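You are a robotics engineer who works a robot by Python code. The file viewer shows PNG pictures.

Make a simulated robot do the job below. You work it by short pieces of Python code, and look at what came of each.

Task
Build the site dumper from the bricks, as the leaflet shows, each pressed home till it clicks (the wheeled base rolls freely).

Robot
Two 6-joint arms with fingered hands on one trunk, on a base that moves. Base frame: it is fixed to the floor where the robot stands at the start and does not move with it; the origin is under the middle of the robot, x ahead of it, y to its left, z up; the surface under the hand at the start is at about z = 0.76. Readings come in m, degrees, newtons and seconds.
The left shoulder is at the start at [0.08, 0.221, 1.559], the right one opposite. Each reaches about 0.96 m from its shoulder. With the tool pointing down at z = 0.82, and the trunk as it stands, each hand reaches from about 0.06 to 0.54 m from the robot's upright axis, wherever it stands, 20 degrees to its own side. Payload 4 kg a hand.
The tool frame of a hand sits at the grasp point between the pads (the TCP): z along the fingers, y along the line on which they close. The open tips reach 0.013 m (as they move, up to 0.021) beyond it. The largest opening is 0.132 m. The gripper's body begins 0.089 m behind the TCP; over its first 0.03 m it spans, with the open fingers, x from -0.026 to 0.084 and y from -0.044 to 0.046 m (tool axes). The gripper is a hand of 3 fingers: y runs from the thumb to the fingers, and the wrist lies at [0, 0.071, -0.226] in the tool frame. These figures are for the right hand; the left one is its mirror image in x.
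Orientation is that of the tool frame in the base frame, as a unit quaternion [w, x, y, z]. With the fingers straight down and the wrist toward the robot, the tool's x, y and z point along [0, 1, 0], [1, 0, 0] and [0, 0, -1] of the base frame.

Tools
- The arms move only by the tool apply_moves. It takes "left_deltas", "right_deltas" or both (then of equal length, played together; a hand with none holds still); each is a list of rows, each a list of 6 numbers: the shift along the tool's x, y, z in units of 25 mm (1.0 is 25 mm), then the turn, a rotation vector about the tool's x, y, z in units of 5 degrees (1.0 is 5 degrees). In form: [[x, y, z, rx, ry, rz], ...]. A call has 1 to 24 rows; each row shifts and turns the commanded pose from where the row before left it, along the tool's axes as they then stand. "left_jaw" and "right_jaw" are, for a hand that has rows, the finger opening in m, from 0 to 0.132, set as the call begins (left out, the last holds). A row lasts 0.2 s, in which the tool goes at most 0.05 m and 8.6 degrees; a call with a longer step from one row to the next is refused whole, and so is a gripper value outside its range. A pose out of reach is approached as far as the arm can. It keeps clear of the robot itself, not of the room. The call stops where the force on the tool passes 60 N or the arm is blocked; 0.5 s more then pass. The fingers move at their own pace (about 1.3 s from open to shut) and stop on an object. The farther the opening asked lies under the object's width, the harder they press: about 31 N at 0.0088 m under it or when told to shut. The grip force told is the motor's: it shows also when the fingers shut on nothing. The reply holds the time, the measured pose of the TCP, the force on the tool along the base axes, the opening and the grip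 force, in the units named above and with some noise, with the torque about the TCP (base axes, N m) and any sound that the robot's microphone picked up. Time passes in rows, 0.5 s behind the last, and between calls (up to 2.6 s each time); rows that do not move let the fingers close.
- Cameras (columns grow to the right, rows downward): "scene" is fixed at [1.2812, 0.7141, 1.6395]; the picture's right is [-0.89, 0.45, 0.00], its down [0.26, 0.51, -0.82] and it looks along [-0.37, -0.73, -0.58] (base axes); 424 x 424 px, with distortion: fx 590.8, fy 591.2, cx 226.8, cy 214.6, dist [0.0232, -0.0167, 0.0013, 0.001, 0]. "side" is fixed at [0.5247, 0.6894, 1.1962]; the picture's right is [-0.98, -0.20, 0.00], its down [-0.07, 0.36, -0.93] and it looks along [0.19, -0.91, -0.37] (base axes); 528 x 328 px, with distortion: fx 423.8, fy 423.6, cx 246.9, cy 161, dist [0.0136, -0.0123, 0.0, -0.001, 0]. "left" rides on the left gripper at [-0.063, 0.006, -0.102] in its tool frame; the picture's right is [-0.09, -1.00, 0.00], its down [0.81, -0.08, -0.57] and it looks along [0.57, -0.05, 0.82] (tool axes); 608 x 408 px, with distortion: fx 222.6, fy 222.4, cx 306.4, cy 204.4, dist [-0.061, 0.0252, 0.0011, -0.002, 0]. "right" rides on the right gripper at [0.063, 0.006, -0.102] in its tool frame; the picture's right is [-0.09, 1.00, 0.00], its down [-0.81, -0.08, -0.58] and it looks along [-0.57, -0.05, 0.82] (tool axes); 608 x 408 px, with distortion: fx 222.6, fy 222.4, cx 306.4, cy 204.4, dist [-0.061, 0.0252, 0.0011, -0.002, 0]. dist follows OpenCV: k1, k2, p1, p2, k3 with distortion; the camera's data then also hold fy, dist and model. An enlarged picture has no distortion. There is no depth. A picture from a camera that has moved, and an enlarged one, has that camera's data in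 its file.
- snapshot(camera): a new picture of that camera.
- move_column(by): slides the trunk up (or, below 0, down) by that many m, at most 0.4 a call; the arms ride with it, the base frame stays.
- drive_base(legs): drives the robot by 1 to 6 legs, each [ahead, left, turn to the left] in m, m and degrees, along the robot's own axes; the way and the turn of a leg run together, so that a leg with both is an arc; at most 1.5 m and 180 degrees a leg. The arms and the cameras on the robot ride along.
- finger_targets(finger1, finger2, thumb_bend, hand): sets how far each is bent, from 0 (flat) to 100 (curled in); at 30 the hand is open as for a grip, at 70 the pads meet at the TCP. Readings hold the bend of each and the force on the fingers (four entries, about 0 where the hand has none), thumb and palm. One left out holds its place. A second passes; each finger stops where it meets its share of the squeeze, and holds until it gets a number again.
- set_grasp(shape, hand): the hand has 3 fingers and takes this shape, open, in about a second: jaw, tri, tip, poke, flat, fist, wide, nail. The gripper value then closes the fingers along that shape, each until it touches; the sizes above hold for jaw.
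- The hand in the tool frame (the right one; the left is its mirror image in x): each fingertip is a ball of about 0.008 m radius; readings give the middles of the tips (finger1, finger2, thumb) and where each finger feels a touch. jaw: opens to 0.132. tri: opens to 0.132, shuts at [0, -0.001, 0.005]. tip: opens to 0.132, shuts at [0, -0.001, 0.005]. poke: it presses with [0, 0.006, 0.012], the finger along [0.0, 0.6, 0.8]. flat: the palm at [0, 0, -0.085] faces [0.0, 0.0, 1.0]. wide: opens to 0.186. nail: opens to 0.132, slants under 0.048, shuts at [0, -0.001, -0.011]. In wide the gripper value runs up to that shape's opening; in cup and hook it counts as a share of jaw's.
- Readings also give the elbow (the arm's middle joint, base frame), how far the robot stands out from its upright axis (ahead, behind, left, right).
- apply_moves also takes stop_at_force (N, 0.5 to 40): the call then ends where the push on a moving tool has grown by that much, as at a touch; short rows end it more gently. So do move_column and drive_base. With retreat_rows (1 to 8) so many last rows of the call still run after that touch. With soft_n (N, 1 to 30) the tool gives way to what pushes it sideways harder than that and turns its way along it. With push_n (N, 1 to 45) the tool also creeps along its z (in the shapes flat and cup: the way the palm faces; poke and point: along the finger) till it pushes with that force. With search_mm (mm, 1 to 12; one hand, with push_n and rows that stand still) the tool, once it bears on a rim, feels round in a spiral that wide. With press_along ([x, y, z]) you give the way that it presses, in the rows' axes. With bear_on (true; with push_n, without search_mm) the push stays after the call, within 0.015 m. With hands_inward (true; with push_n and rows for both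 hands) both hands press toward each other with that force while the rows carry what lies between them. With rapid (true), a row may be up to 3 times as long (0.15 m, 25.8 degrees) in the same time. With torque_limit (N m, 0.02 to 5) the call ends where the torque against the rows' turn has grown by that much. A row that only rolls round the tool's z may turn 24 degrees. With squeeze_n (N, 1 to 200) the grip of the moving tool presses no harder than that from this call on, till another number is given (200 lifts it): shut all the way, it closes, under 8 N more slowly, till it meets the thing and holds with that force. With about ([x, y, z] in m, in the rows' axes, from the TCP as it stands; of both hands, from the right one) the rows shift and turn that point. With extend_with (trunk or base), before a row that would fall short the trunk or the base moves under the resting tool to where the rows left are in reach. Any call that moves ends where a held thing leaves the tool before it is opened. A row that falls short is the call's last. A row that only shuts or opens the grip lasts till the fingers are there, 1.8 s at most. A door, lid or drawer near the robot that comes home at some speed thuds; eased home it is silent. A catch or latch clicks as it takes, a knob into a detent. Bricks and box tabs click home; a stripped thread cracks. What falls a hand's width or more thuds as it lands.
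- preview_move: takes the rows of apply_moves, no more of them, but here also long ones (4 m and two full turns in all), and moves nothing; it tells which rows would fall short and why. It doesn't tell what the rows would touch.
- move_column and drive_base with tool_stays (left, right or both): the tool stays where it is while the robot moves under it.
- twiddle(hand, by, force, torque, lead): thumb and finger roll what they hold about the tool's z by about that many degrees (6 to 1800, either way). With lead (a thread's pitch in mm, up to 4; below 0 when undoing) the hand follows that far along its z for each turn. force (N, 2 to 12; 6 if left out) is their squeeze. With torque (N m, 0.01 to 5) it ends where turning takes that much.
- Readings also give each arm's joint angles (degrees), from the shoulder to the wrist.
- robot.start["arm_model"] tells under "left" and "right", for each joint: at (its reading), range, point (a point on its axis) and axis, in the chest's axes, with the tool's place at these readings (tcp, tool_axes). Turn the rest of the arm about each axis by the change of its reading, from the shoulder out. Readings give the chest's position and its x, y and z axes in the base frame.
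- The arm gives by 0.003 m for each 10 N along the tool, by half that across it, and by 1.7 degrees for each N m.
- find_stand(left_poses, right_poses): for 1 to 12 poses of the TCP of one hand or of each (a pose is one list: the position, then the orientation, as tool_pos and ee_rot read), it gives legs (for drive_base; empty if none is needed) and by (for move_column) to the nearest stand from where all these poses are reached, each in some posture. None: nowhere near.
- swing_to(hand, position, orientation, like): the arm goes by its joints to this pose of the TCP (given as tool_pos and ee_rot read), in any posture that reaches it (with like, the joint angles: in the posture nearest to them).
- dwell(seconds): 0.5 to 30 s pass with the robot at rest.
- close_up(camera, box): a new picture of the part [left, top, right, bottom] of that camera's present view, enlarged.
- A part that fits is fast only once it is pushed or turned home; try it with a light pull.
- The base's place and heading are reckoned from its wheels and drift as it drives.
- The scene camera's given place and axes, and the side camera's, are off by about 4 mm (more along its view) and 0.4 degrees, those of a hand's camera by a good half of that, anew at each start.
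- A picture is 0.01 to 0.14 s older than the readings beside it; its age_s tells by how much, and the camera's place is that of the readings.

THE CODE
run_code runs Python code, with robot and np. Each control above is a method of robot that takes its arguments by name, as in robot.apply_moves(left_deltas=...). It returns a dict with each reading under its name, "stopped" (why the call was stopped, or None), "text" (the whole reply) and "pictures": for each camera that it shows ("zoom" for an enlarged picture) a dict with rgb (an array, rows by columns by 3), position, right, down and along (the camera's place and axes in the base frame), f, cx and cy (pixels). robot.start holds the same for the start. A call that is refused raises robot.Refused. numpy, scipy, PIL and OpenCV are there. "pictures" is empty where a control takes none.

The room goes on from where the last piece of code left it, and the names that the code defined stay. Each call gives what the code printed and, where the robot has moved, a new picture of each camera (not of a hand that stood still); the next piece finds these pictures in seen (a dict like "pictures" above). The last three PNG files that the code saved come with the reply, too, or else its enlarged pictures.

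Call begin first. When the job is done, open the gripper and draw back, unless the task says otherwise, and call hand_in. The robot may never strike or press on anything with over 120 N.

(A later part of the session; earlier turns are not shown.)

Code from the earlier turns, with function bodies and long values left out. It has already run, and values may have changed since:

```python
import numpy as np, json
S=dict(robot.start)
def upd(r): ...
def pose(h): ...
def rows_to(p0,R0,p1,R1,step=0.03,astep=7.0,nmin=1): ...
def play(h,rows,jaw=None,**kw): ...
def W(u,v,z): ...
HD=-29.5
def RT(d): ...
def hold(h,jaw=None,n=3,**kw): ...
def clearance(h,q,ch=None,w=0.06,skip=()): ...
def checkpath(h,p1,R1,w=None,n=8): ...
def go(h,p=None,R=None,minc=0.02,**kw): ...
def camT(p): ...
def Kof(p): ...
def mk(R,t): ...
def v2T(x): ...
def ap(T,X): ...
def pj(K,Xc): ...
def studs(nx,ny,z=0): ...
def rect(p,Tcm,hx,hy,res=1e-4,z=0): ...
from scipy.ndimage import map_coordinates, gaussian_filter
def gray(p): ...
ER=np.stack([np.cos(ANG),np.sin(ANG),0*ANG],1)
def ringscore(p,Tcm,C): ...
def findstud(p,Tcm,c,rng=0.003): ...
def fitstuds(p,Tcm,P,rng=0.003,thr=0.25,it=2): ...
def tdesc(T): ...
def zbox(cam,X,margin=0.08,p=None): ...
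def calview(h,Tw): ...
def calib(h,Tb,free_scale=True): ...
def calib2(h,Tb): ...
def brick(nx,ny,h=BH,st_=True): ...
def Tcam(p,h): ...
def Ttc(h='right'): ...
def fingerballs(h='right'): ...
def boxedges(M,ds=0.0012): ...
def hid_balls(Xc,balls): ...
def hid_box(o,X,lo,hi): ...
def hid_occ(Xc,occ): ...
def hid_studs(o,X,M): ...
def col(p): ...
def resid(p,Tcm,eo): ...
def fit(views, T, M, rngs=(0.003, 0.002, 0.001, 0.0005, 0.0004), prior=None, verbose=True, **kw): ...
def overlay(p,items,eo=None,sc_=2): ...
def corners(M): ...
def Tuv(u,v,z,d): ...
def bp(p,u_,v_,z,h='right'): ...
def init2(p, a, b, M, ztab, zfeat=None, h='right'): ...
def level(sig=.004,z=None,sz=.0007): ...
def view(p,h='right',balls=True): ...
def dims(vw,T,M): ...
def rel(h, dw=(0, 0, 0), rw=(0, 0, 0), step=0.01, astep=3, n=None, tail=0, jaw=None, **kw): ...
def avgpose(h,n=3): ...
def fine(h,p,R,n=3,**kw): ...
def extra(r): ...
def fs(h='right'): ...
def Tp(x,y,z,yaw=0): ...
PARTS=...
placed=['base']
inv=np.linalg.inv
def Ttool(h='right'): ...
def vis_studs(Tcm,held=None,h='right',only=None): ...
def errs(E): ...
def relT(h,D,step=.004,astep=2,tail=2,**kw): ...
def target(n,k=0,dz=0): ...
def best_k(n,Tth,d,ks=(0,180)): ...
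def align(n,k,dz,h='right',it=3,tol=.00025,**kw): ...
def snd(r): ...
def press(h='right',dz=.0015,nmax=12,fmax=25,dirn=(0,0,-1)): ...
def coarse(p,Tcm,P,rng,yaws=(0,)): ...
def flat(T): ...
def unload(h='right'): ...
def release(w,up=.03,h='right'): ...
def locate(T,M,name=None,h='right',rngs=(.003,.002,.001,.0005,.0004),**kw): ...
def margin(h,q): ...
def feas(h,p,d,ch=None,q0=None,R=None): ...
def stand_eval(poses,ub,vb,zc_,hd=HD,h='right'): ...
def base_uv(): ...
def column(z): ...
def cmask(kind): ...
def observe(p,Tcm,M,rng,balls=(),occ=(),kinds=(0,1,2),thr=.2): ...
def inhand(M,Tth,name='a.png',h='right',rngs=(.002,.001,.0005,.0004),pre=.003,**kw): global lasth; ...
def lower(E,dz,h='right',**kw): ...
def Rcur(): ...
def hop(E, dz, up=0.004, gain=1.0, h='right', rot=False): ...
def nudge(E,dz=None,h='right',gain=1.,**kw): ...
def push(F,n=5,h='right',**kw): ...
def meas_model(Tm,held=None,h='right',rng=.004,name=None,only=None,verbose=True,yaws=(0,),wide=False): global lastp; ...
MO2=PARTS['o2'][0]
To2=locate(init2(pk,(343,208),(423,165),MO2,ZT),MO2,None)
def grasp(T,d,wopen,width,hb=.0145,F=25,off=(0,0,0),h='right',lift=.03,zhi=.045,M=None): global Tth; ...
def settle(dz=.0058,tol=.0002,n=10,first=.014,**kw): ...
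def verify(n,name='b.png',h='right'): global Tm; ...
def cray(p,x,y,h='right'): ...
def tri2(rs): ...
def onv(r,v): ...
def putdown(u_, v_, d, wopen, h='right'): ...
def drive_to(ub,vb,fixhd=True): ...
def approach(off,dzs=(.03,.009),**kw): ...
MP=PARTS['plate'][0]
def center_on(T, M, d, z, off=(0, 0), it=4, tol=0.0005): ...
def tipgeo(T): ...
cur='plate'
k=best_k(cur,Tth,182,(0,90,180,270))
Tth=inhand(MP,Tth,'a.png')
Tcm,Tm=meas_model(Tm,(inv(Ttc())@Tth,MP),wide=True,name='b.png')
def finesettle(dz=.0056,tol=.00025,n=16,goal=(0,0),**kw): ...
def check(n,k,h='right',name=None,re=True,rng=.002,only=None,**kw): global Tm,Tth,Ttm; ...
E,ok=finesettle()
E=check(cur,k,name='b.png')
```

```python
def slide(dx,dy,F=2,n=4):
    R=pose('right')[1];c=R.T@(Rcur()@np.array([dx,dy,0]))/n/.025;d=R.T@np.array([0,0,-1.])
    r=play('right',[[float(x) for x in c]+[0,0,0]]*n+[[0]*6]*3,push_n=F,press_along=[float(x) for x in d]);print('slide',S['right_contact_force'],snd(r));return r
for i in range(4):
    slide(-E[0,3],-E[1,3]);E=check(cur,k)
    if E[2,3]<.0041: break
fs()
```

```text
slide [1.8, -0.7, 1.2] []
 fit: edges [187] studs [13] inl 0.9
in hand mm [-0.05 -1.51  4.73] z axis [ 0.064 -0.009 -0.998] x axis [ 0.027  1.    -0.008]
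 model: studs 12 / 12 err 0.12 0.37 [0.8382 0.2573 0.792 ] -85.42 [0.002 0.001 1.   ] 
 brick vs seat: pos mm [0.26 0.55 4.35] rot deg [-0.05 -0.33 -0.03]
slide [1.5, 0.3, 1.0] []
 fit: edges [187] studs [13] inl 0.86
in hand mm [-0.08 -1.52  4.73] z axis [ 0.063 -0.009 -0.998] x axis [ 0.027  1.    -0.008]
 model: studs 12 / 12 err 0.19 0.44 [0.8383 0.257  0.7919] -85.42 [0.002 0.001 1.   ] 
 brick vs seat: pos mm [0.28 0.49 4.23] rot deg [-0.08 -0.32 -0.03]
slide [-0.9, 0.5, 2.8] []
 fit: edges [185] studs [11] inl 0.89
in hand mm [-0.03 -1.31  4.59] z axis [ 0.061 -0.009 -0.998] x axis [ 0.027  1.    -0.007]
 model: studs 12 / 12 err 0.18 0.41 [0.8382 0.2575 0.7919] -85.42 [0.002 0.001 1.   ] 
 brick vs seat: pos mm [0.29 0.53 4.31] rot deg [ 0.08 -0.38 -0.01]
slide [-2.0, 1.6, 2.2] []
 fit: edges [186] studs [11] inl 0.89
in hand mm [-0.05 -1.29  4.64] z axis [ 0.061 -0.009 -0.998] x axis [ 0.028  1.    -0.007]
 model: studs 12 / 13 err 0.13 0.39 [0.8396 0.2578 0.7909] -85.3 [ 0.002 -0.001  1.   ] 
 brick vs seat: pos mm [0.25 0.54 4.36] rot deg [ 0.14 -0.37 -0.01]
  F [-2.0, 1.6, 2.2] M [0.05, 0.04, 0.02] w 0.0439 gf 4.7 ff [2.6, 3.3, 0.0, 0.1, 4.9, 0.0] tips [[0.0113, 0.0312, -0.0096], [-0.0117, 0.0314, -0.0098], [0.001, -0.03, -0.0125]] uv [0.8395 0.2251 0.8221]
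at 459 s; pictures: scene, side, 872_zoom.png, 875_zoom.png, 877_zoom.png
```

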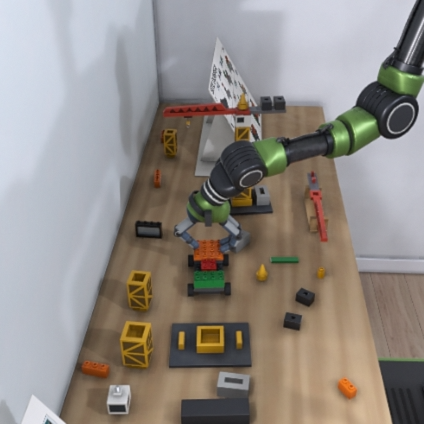

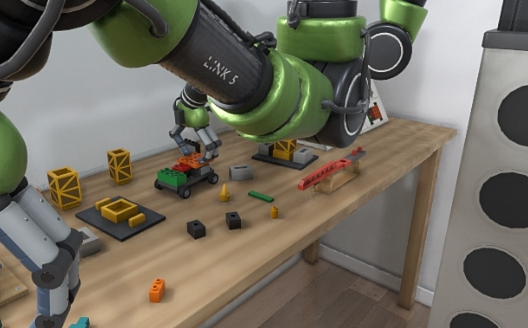

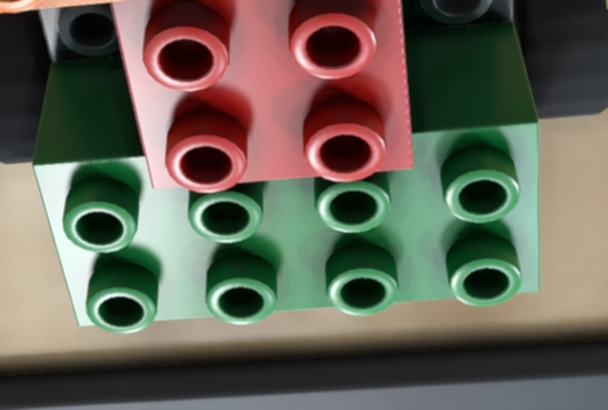

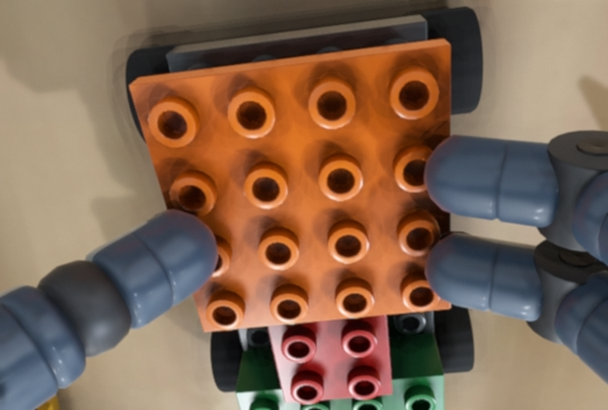

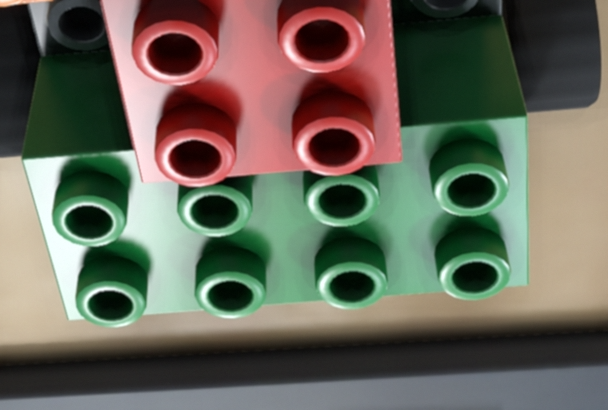

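```python
for F in(12,22,28):
    r=push(F,10);E=check(cur,k,name='b.png');fs()
    if 'click' in r['text'] or abs(Tm[2,2])<.999: break
```

```text
push 12 z 0.8181 F [-2.4, 0.8, 11.0] w 0.0447 []
 fit: edges [175] studs [11] inl 0.93
in hand mm [ 0.09 -1.02  3.58] z axis [ 0.049 -0.009 -0.999] x axis [ 0.03   1.    -0.007]
 model: studs 12 / 12 err 0.16 0.33 [0.8397 0.2581 0.7923] -85.36 [ 0.001 -0.001  1.   ] 
 brick vs seat: pos mm [0.26 0.46 3.9 ] rot deg [ 0.74 -0.17  0.06]
  F [-2.4, 0.8, 11.0] M [0.06, 0.06, 0.02] w 0.0447 gf 5.1 ff [5.8, 5.7, 0.1, 0.0, 7.6, 0.1] tips [[0.0114, 0.0312, -0.0111], [-0.0113, 0.0306, -0.0111], [0.001, -0.03, -0.0125]] uv [0.8386 0.226  0.8181]
push 22 z 0.8147 F [-4.4, 2.6, 19.0] w 0.0461 []
 fit: edges [169] studs [11] inl 0.91
in hand mm [ 0.48 -0.43  2.33] z axis [ 0.009 -0.018 -1.   ] x axis [ 0.031  0.999 -0.017]
 model: studs 11 / 12 err 0.18 0.34 [0.8387 0.2595 0.7925] -85.13 [0.002 0.    1.   ] 
 brick vs seat: pos mm [0.26 0.6  1.55] rot deg [ 3.05 -0.43  0.07]
  F [-4.4, 2.6, 19.0] M [0.02, 0.01, 0.0] w 0.0461 gf 5.3 ff [8.8, 8.8, 0.0, 0.0, 13.4, 0.0] tips [[0.0125, 0.0315, -0.0124], [-0.012, 0.032, -0.0109], [0.0002, -0.0291, -0.0131]] uv [0.8398 0.2269 0.8147]
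push 28 z 0.8139 F [-6.0, 2.7, 27.4] w 0.0461 []
 fit: edges [171] studs [11] inl 0.92
in hand mm [ 0.42 -0.26  1.96] z axis [ 0.019 -0.023 -1.   ] x axis [ 0.032  0.999 -0.023]
 model: studs 10 / 11 err 0.2 0.43 [0.8379 0.2596 0.7916] -85.14 [0.    0.001 1.   ] 
 brick vs seat: pos mm [0.32 0.59 1.28] rot deg [ 2.2  -0.54  0.11]
  F [-6.0, 2.7, 27.4] M [0.12, -0.03, 0.04] w 0.0461 gf 5.3 ff [9.9, 13.0, 0.1, 0.0, 18.1, 0.1] tips [[0.0125, 0.0315, -0.0124], [-0.012, 0.0318, -0.0124], [0.0004, -0.029, -0.0141]] uv [0.8399 0.228  0.8139]
at 466 s; pictures: scene, right, side, a.png, b.png
```

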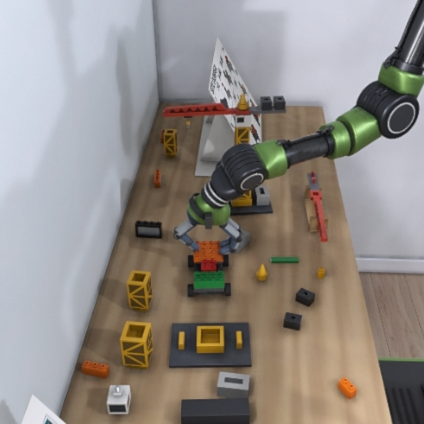

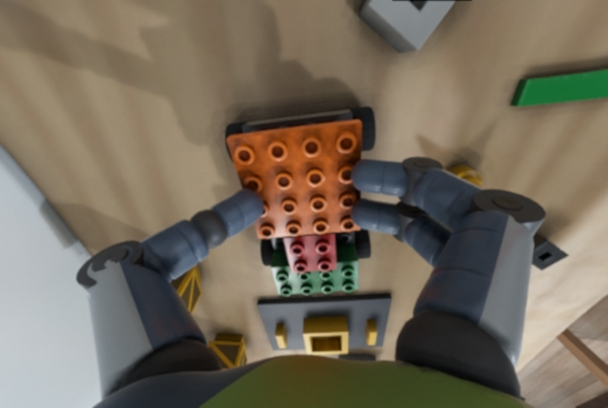

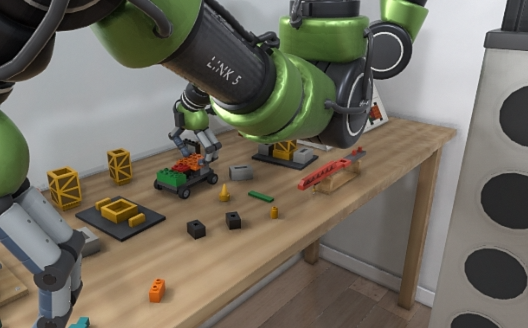

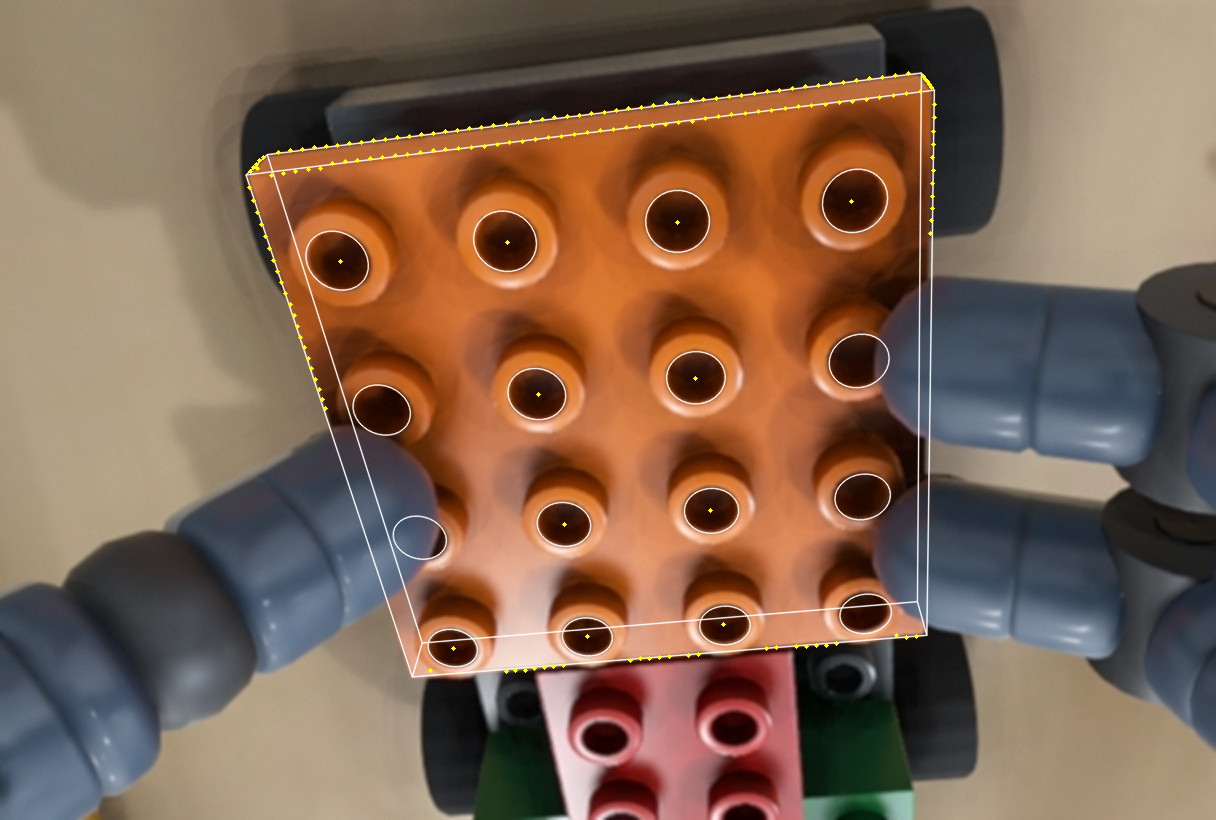

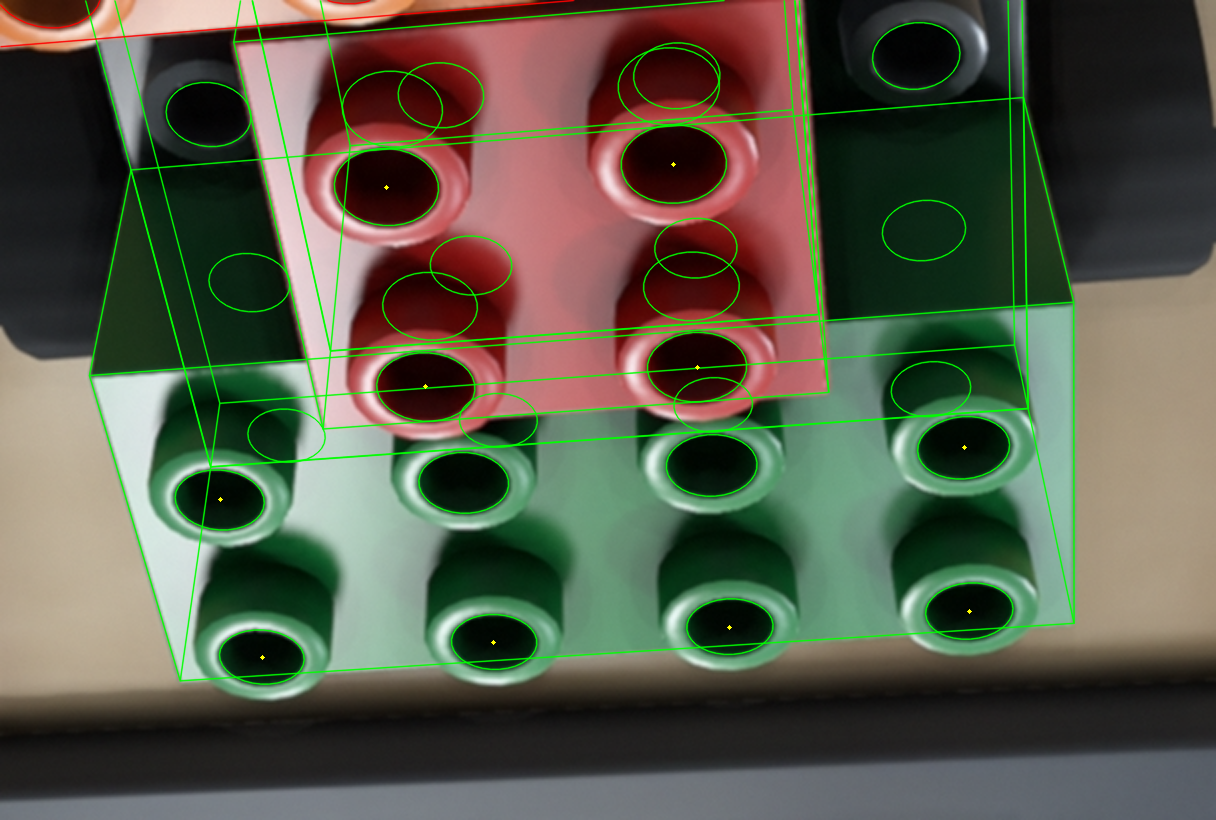

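```python
p,R=pose('right');print(R[:,2])
R1=RT(np.degrees(np.arctan2(R[1,1],R[0,1]))-HD)
rows=rows_to(p,R,p,R1,nmin=6)+[[0]*6]*6
r=play('right',rows,push_n=27,press_along=[0,0,1.]);print(snd(r));E=check(cur,k,name='b.png');fs();print(pose('right')[1][:,2])
```

```text
[-0.0145 -0.0561 -0.9983]
['heard: click']
 fit: edges [169] studs [11] inl 0.88
in hand mm [0.57 0.01 1.99] z axis [-0.001 -0.01  -1.   ] x axis [ 0.032  0.999 -0.01 ]
 model: studs 10 / 11 err 0.23 0.35 [0.8381 0.259  0.7921] -85.11 [ 0.003 -0.002  1.   ] 
 brick vs seat: pos mm [0.27 0.53 0.62] rot deg [ 0.25 -0.47  0.02]
  F [-4.5, 1.3, 27.1] M [-0.08, -0.06, -0.02] w 0.0461 gf 4.8 ff [10.3, 8.8, 0.0, 0.0, 19.4, 0.1] tips [[0.0125, 0.0315, -0.0124], [-0.012, 0.0318, -0.0124], [0.0004, -0.029, -0.0141]] uv [0.8404 0.2279 0.8134]
[-0.0051 -0.0032 -1.    ]
at 468 s; pictures: scene, right, side, a.png, b.png
```

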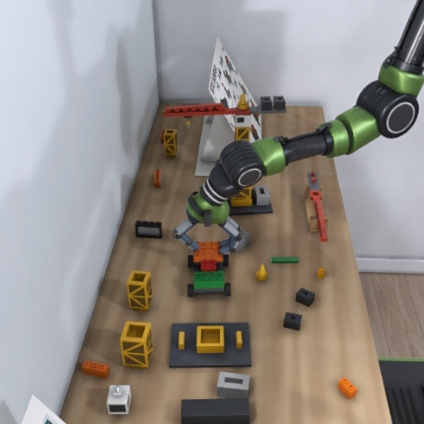

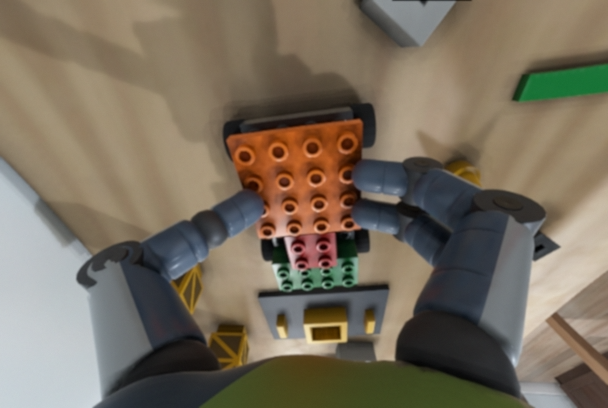

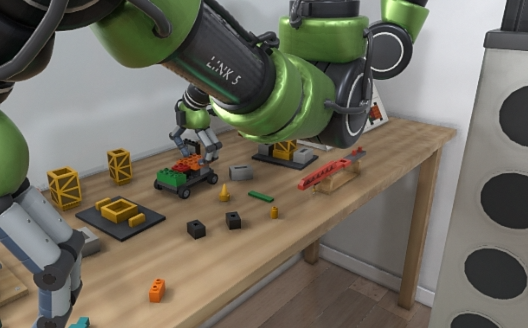

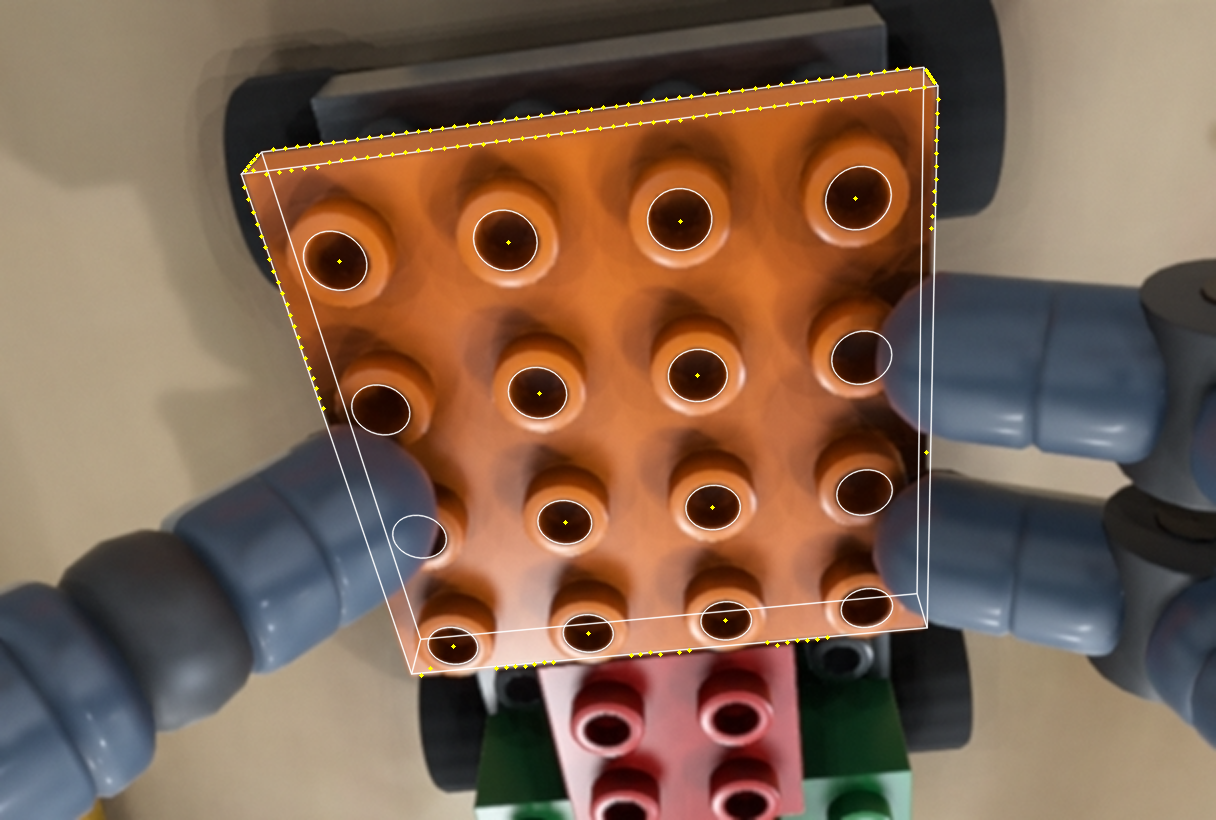

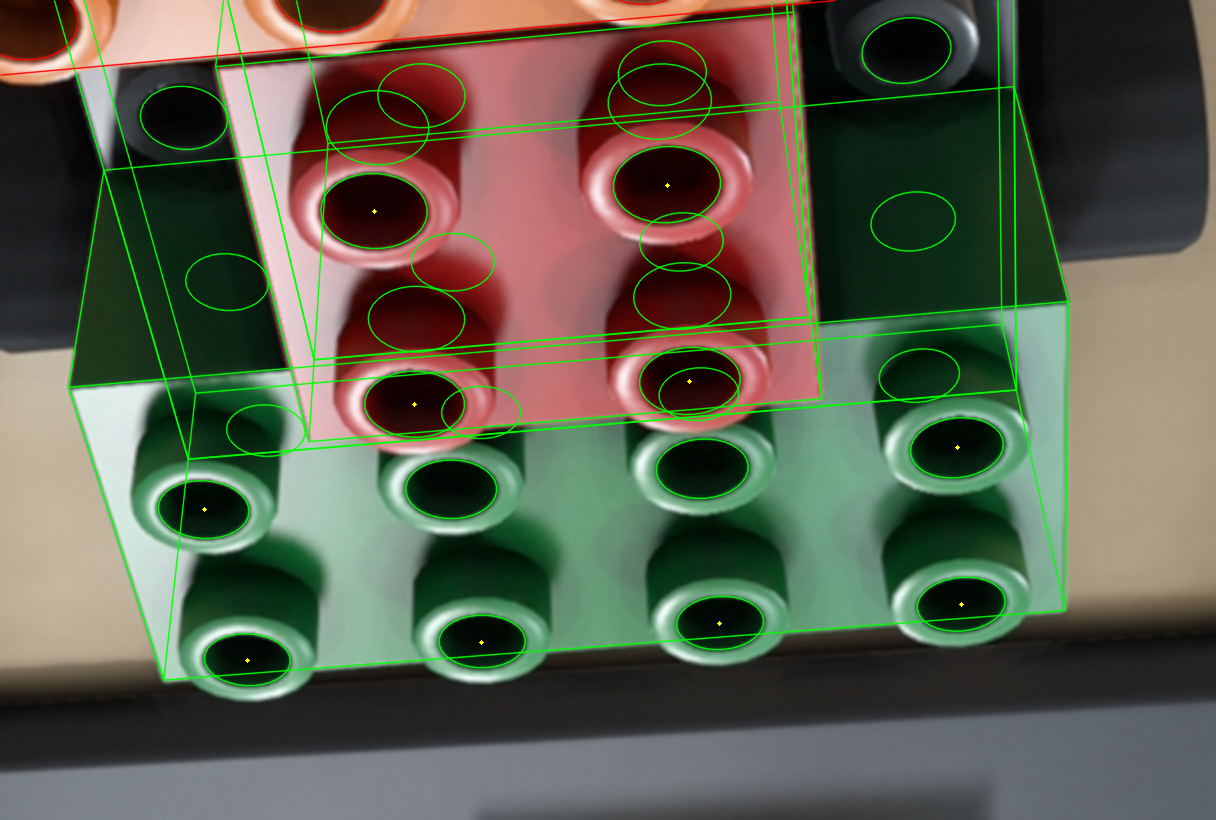

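```python
release(.050,.04);placed.append('plate')
upd(robot.set_grasp(shape='jaw',hand='right'));hold('right',.09,4,squeeze_n=200);verify('plate')
```

```text
released [0.2, 0.3, 0.5] []
[]
 wide search: shift mm [ 0.5 -0.   0. ] yaw 0 score 6.07 vs 4.30
 model: studs 12 / 14 err 0.07 0.23 [0.839  0.2584 0.7924] -85.18 [0.002 0.001 1.   ] 
 VERIFY plate (height over seat, sideways) mm per stud: [(-0.1, 0.1), (-0.1, 0.1), (-0.1, 0.1), (-0.2, 0.1), (-0.1, 0.1), (-0.1, 0.1), (-0.2, 0.1), (-0.2, 0.1), (-0.1, 0.1), (-0.2, 0.2), (-0.2, 0.2), (-0.3, 0.1), (-0.3, 0.2), (-0.3, 0.2), (-0.6, 0.2), (-0.6, 0.1)]
at 478 s; pictures: scene, right, side, b.png, a.png
```

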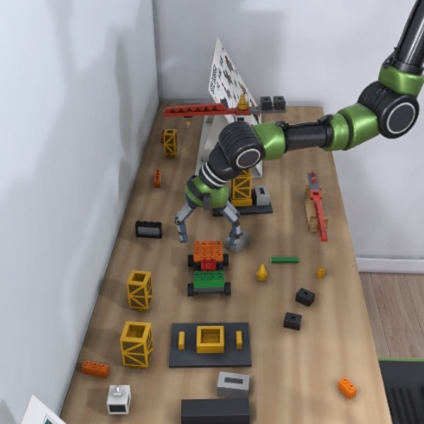

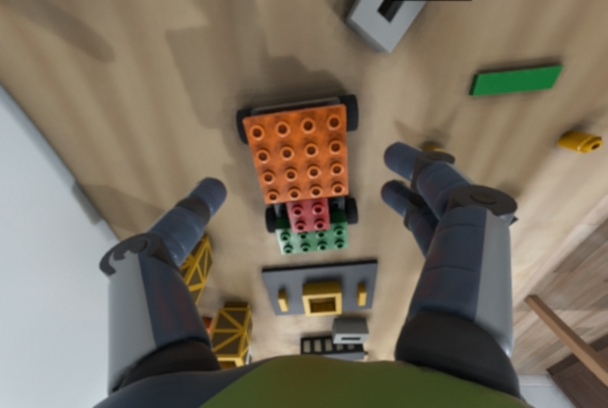

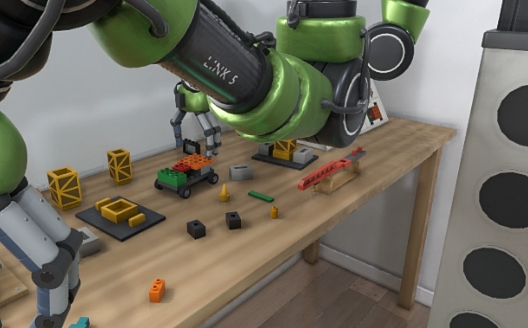

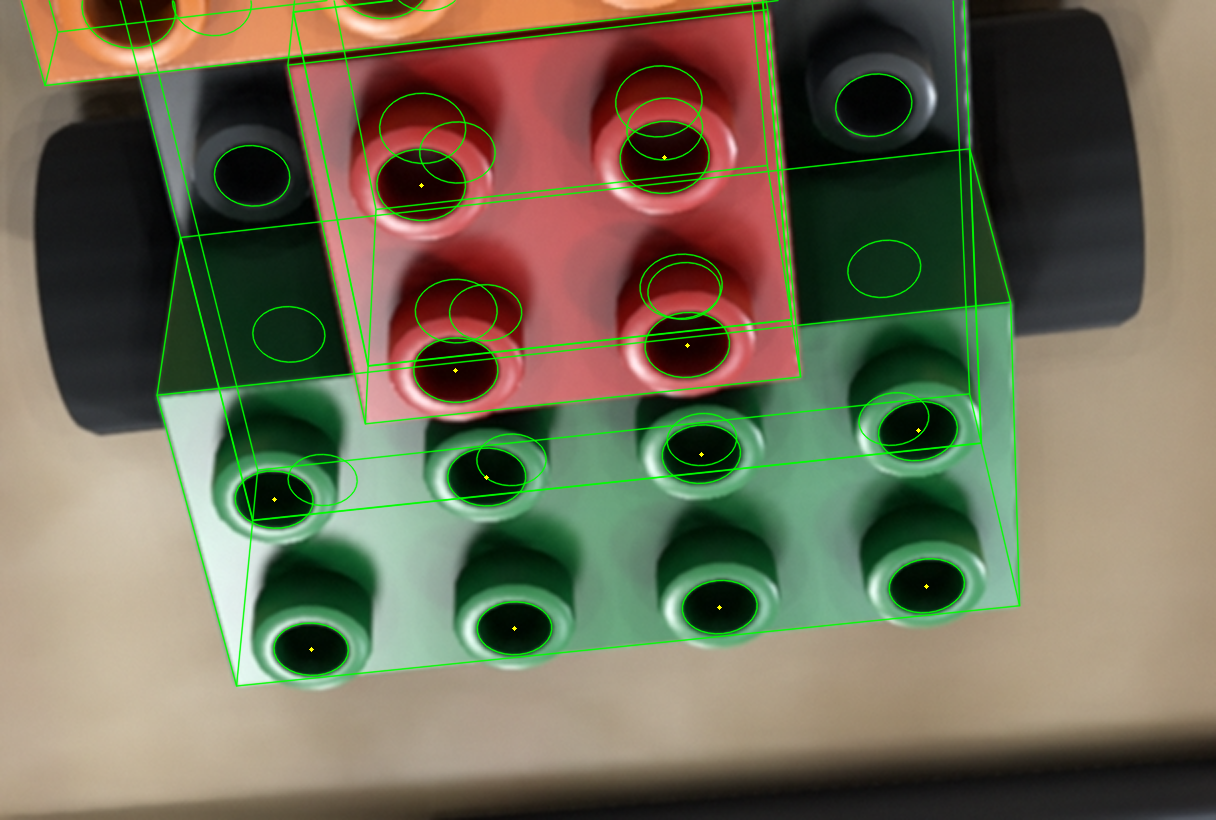

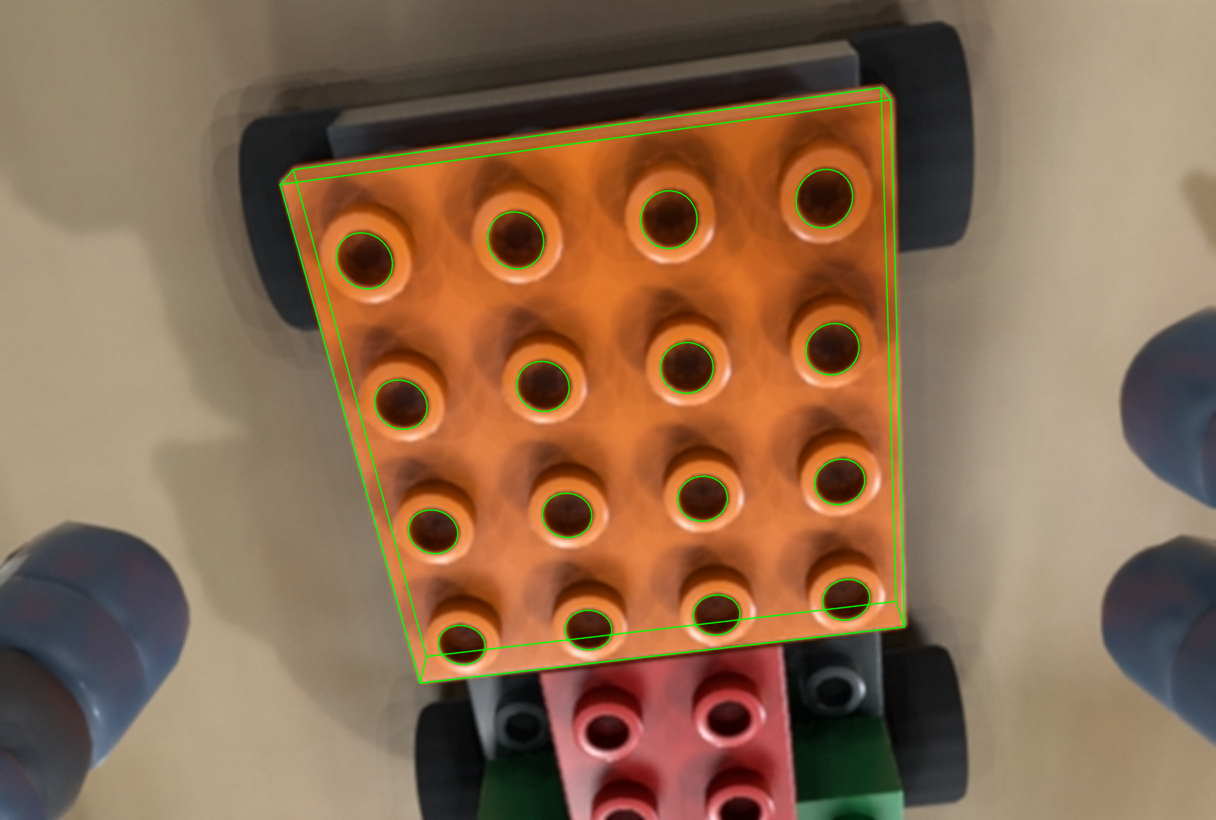

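```python
p=zbox('right',ap(Tm@PARTS['plate'][1],corners(MP)),.15);vw=view(p);T,_=fit([vw],Tm@PARTS['plate'][1],MP,rngs=(.001,.0005));dims(vw,T,MP)
go('right',W(.80,.28,.89),RT(182));go('right',W(.60,.53,.86),RT(212),jaw=.032);go('right',W(.571,.554,.82),RT(215.6));hold('right',None,2);print(S['right_joint angles'])
To2=locate(To2,MO2,'a.png',rngs=(.005,.003,.002,.001,.0005,.0004))
p=zbox('right',ap(To2,corners(MO2)),.15);dims(view(p),To2,MO2)
```

```text
fit: edges [258] studs [16] inl 0.91
gap 0.09047343843103961 SH 4.315111878607466 h 7.248535866707963 (array([0.8416, 0.2265, 0.8106]), np.float64(-85.29), array([-0.001,  0.001,  1.   ]))
right t 479.1 p [ 0.8356 -0.1482  0.8897] z [ 0.003 -0.001 -1.   ] yaw_y 152.26 F [0.4, -0.4, -0.2] w 0.0909 gf 0.1 stop None
right t 481.9 p [0.7801 0.1666 0.8572] z [ 0.002 -0.004 -1.   ] yaw_y -177.41 F [0.7, -0.5, 0.2] w 0.032 gf 0.0 stop None
right t 482.9 p [0.7673 0.2003 0.8208] z [-0.     0.003 -1.   ] yaw_y -174.0 F [0.4, 0.1, -0.1] w 0.032 gf 0.1 stop None
[-73.0, 19.2, 0.0, 65.0, -29.3, -54.4, -130.7]
 fit: edges [78] studs [2] inl 0.95
located [0.5703 0.5524 0.7605] 124.94 [ 0.    -0.001  1.   ]
gap 0.3289098753783831 SH 4.547288171289646 h 19.07410281663477 (array([0.5703, 0.5524, 0.7605]), np.float64(125.01), array([ 0.003, -0.002,  1.   ]))
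at 483 s; pictures: scene, right, side, a.png
```

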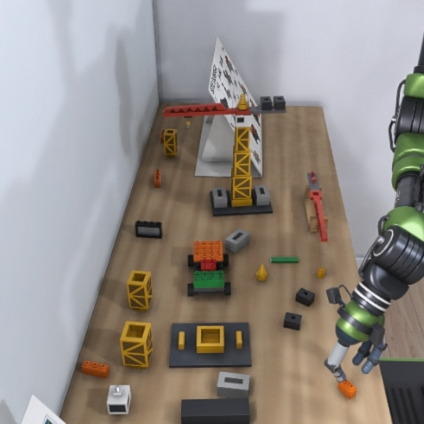

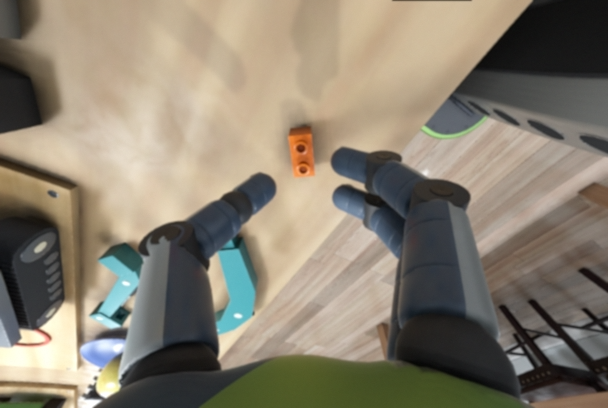

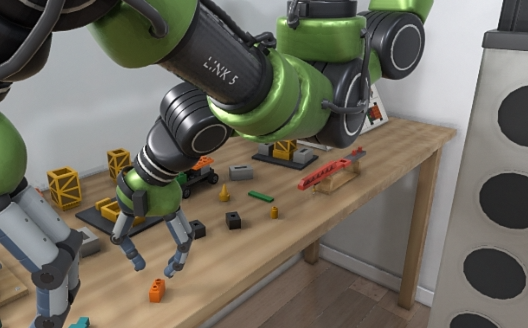

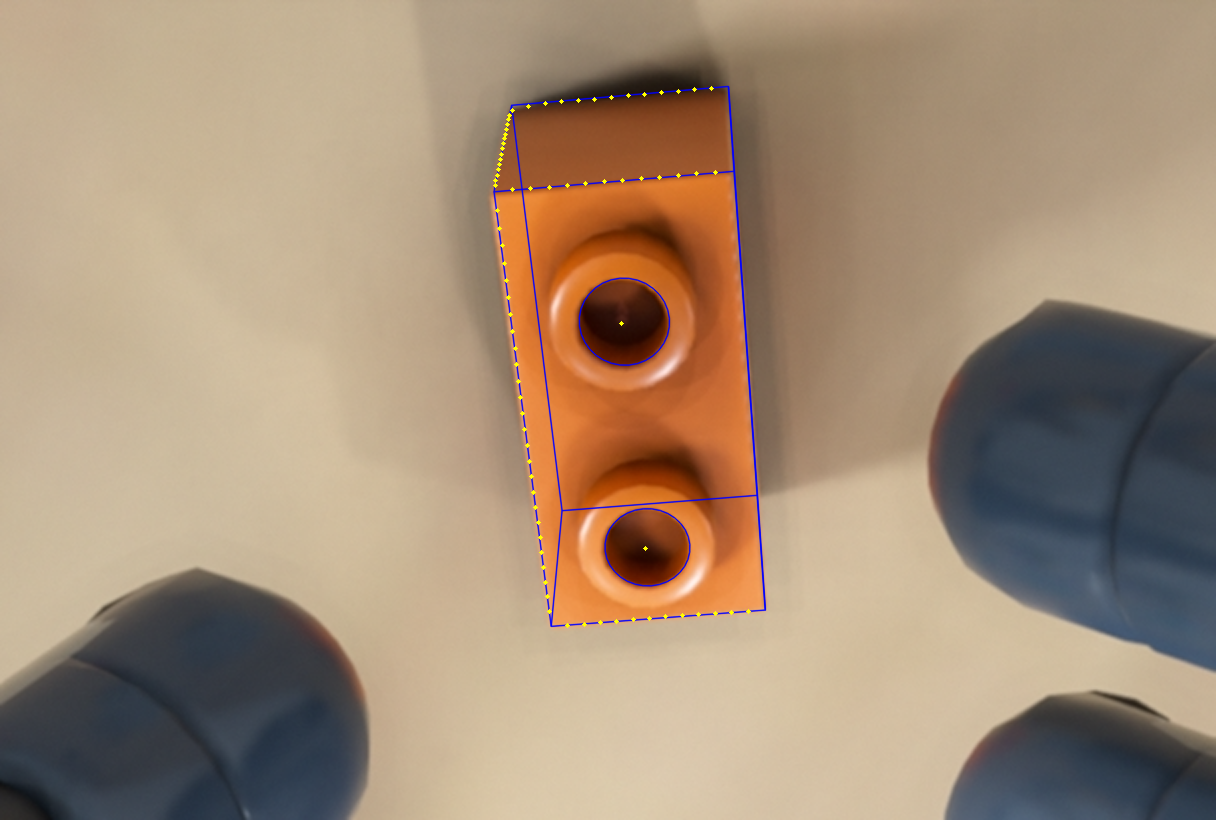

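```python
_be=boxedges
def observe(p,Tcm,M,rng,balls=(),occ=(),kinds=(0,1,2),thr=.2):
    K=Kof(p);H,Wd=p['rgb'].shape[:2];o=np.linalg.inv(Tcm)[:3,3]
    X,Tn,N1,N2,kd=boxedges(M);v=o-X;v/=np.linalg.norm(v,axis=1)[:,None]
    a=(v*N1).sum(1);b=(v*N2).sum(1);lo=np.where(kd==0,.008,0)
    vis=((a>.04)|(b>.04))&~((a>lo)&(a<.04))&~((b>lo)&(b<.04))&np.isin(kd,kinds)
    Xc=ap(Tcm,X);vis&=~hid_studs(o,X,M)&~hid_balls(Xc,balls)&~hid_occ(Xc,occ)
    q=pj(K,Xc);vis&=(q[:,0]>4)&(q[:,1]>4)&(q[:,0]<Wd-5)&(q[:,1]<H-5)
    X,Tn,q,kd,sil=X[vis],Tn[vis],q[vis],kd[vis],((a<.01)|(b<.01))[vis];ppm=K[0,0]/np.median(Xc[:,2])
    t=pj(K,ap(Tcm,X+Tn*1e-4))-q;t/=np.linalg.norm(t,axis=1)[:,None];n=np.c_[-t[:,1],t[:,0]]
    R_=max(2.5,rng*ppm);s=np.arange(-R_-2,R_+2.01,.25);c=col(p)
    G=q[:,None,None,:]+n[:,None,None,:]*s[None,:,None,None]+t[:,None,None,:]*np.array([-3,-1.5,0,1.5,3])[None,None,:,None]
    pr=np.stack([map_coordinates(c[...,k],[G[...,1],G[...,0]],order=1,mode='nearest').mean(2) for k in range(3)],-1)
    # edge strength on near-linear intensity, so that edges are not pulled toward the dark side
    li=np.exp(pr);li=li/li.mean((1,2),keepdims=True)
    d=(li[:,8:]-li[:,:-8])[:,4:-4];g=np.sqrt((d.mean(2)**2)+3*((d-d.mean(2,keepdims=True))**2).sum(2));ss=s[8:-8]
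    if 'mask' in M:
        m=M['mask'](pr);A,B=m[:,16:],m[:,:-16]
        g=g*np.where(sil[:,None],np.where(A^B,1,np.where(A&B,.4,.1)),np.where(A&B,1,np.where(A|B,.4,.1)))
    j=(g*np.exp(-.5*(ss/R_*1.0)**2)).argmax(1);gm=g[np.arange(len(j)),j];ok=(gm>.035)&(j>0)&(j<len(ss)-1)
    eo=dict(X=X[ok],n=n[ok],q=(q+n*ss[j][:,None])[ok],w=np.clip(gm[ok]/.2,.3,1)*np.where(kd[ok]==1,.6,1))
    SX=[];SQ=[]
    for cst in M['studs']:
        rc=ap(Tcm,cst+ER[::4]*.0030)
        if (hid_balls(rc,balls)|hid_occ(rc,occ)).sum()>1: continue
        f=findstud(p,Tcm,cst,max(rng,.0008))
        if f is not None and f[1]>thr: SX.append(cst);SQ.append(f[0])
    eo['SX']=np.array(SX).reshape(-1,3);eo['SQ']=np.array(SQ).reshape(-1,2);eo['ppm']=ppm
    return eo
dims(vw,T,MP);dims(view(p),To2,MO2)
grasp(To2,tdesc(To2)[1]+90,.03,.0154,M=MO2,F=20,hb=.015)
cur='o2';k=best_k(cur,Tth,94);print(k)
go('right',W(.62,.50,.87),RT(195),step=.02);go('right',W(.78,.28,.88),RT(130),step=.02)
Tt=Tm@target(cur,k,.03)@inv(Tth);go('right',Tt[:3,3],Tt[:3,:3],step=.01);print(S['right_joint angles']);hold('right',None,2)
Tth=inhand(MO2,Tth,'a.png')
Tcm,Tm=meas_model(Tm,(inv(Ttc())@Tth,MO2),wide=True,name='b.png')
```

```text
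gap 0.14239677378655227 SH 4.33402644241674 h 7.127532798835889 (array([0.8416, 0.2265, 0.8108]), np.float64(-85.28), array([-0.001,  0.002,  1.   ]))
gap 0.19617814983717693 SH 4.310142505200233 h 19.057565634741504 (array([0.5701, 0.5528, 0.7596]), np.float64(125.14), array([0.005, 0.   , 1.   ]))
  F [0.4, -0.2, 0.6] M [0.0, -0.02, 0.0] w 0.0309 gf 0.0 ff [0.1, 0.0, 0.0, 0.1, 0.0, 0.0] tips [[0.0114, 0.023, 0.0048], [-0.0114, 0.0217, 0.0049], [-0.0001, -0.0241, 0.0042]] uv [0.5716 0.5523 0.781 ]
  F [-0.1, -0.1, -0.2] M [0.02, -0.03, 0.0] w 0.0143 gf 20.0 ff [9.0, 8.1, 0.1, 0.1, 17.4, 0.0] tips [[0.0121, 0.0133, 0.0052], [-0.0125, 0.0139, 0.004], [0.0003, -0.013, 0.0031]] uv [0.5716 0.5523 0.781 ]
[]
  F [-0.5, 0.5, 0.5] M [0.0, 0.01, 0.03] w 0.0144 gf 20.0 ff [9.0, 8.3, 0.1, 0.1, 17.0, 0.0] tips [[0.0121, 0.0133, 0.0052], [-0.0125, 0.0139, 0.004], [0.0003, -0.013, 0.0031]] uv [0.5718 0.5516 0.8119]
[]
 fit: edges [67] studs [2] inl 0.99
in hand mm [-1.23 -0.38 20.25] z axis [ 0.012  0.067 -0.998] x axis [-1.     0.014 -0.011]
0
right t 493.1 p [0.7869 0.1288 0.8687] z [-0.001  0.002 -1.   ] yaw_y 165.37 F [0.7, -0.6, 1.3] w 0.0141 gf 19.9 stop None
right t 496.6 p [ 0.8187 -0.1387  0.8812] z [ 0.    -0.002 -1.   ] yaw_y 100.44 F [0.0, 0.4, -0.4] w 0.014 gf 20.0 stop None
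right t 499.3 p [ 0.8297 -0.241   0.8695] z [ 0.01   0.065 -0.998] yaw_y 65.01 F [0.8, 0.9, 1.3] w 0.014 gf 19.6 stop None
[-24.8, 21.6, 0.0, 70.3, -34.4, -104.6, -74.3]
 fit: edges [67] studs [2] inl 0.99
in hand mm [-1.21 -0.49 20.41] z axis [ 0.016  0.048 -0.999] x axis [-1.     0.019 -0.015]
 wide search: shift mm [ 2.5 -0.5  0. ] yaw 0 score 2.63 vs 1.83
 model: studs 13 / 13 err 0.21 0.82 [0.8397 0.2576 0.7933] -85.26 [-0.001  0.001  1.   ]
at 500 s; pictures: scene, right, side, a.png, b.png
```

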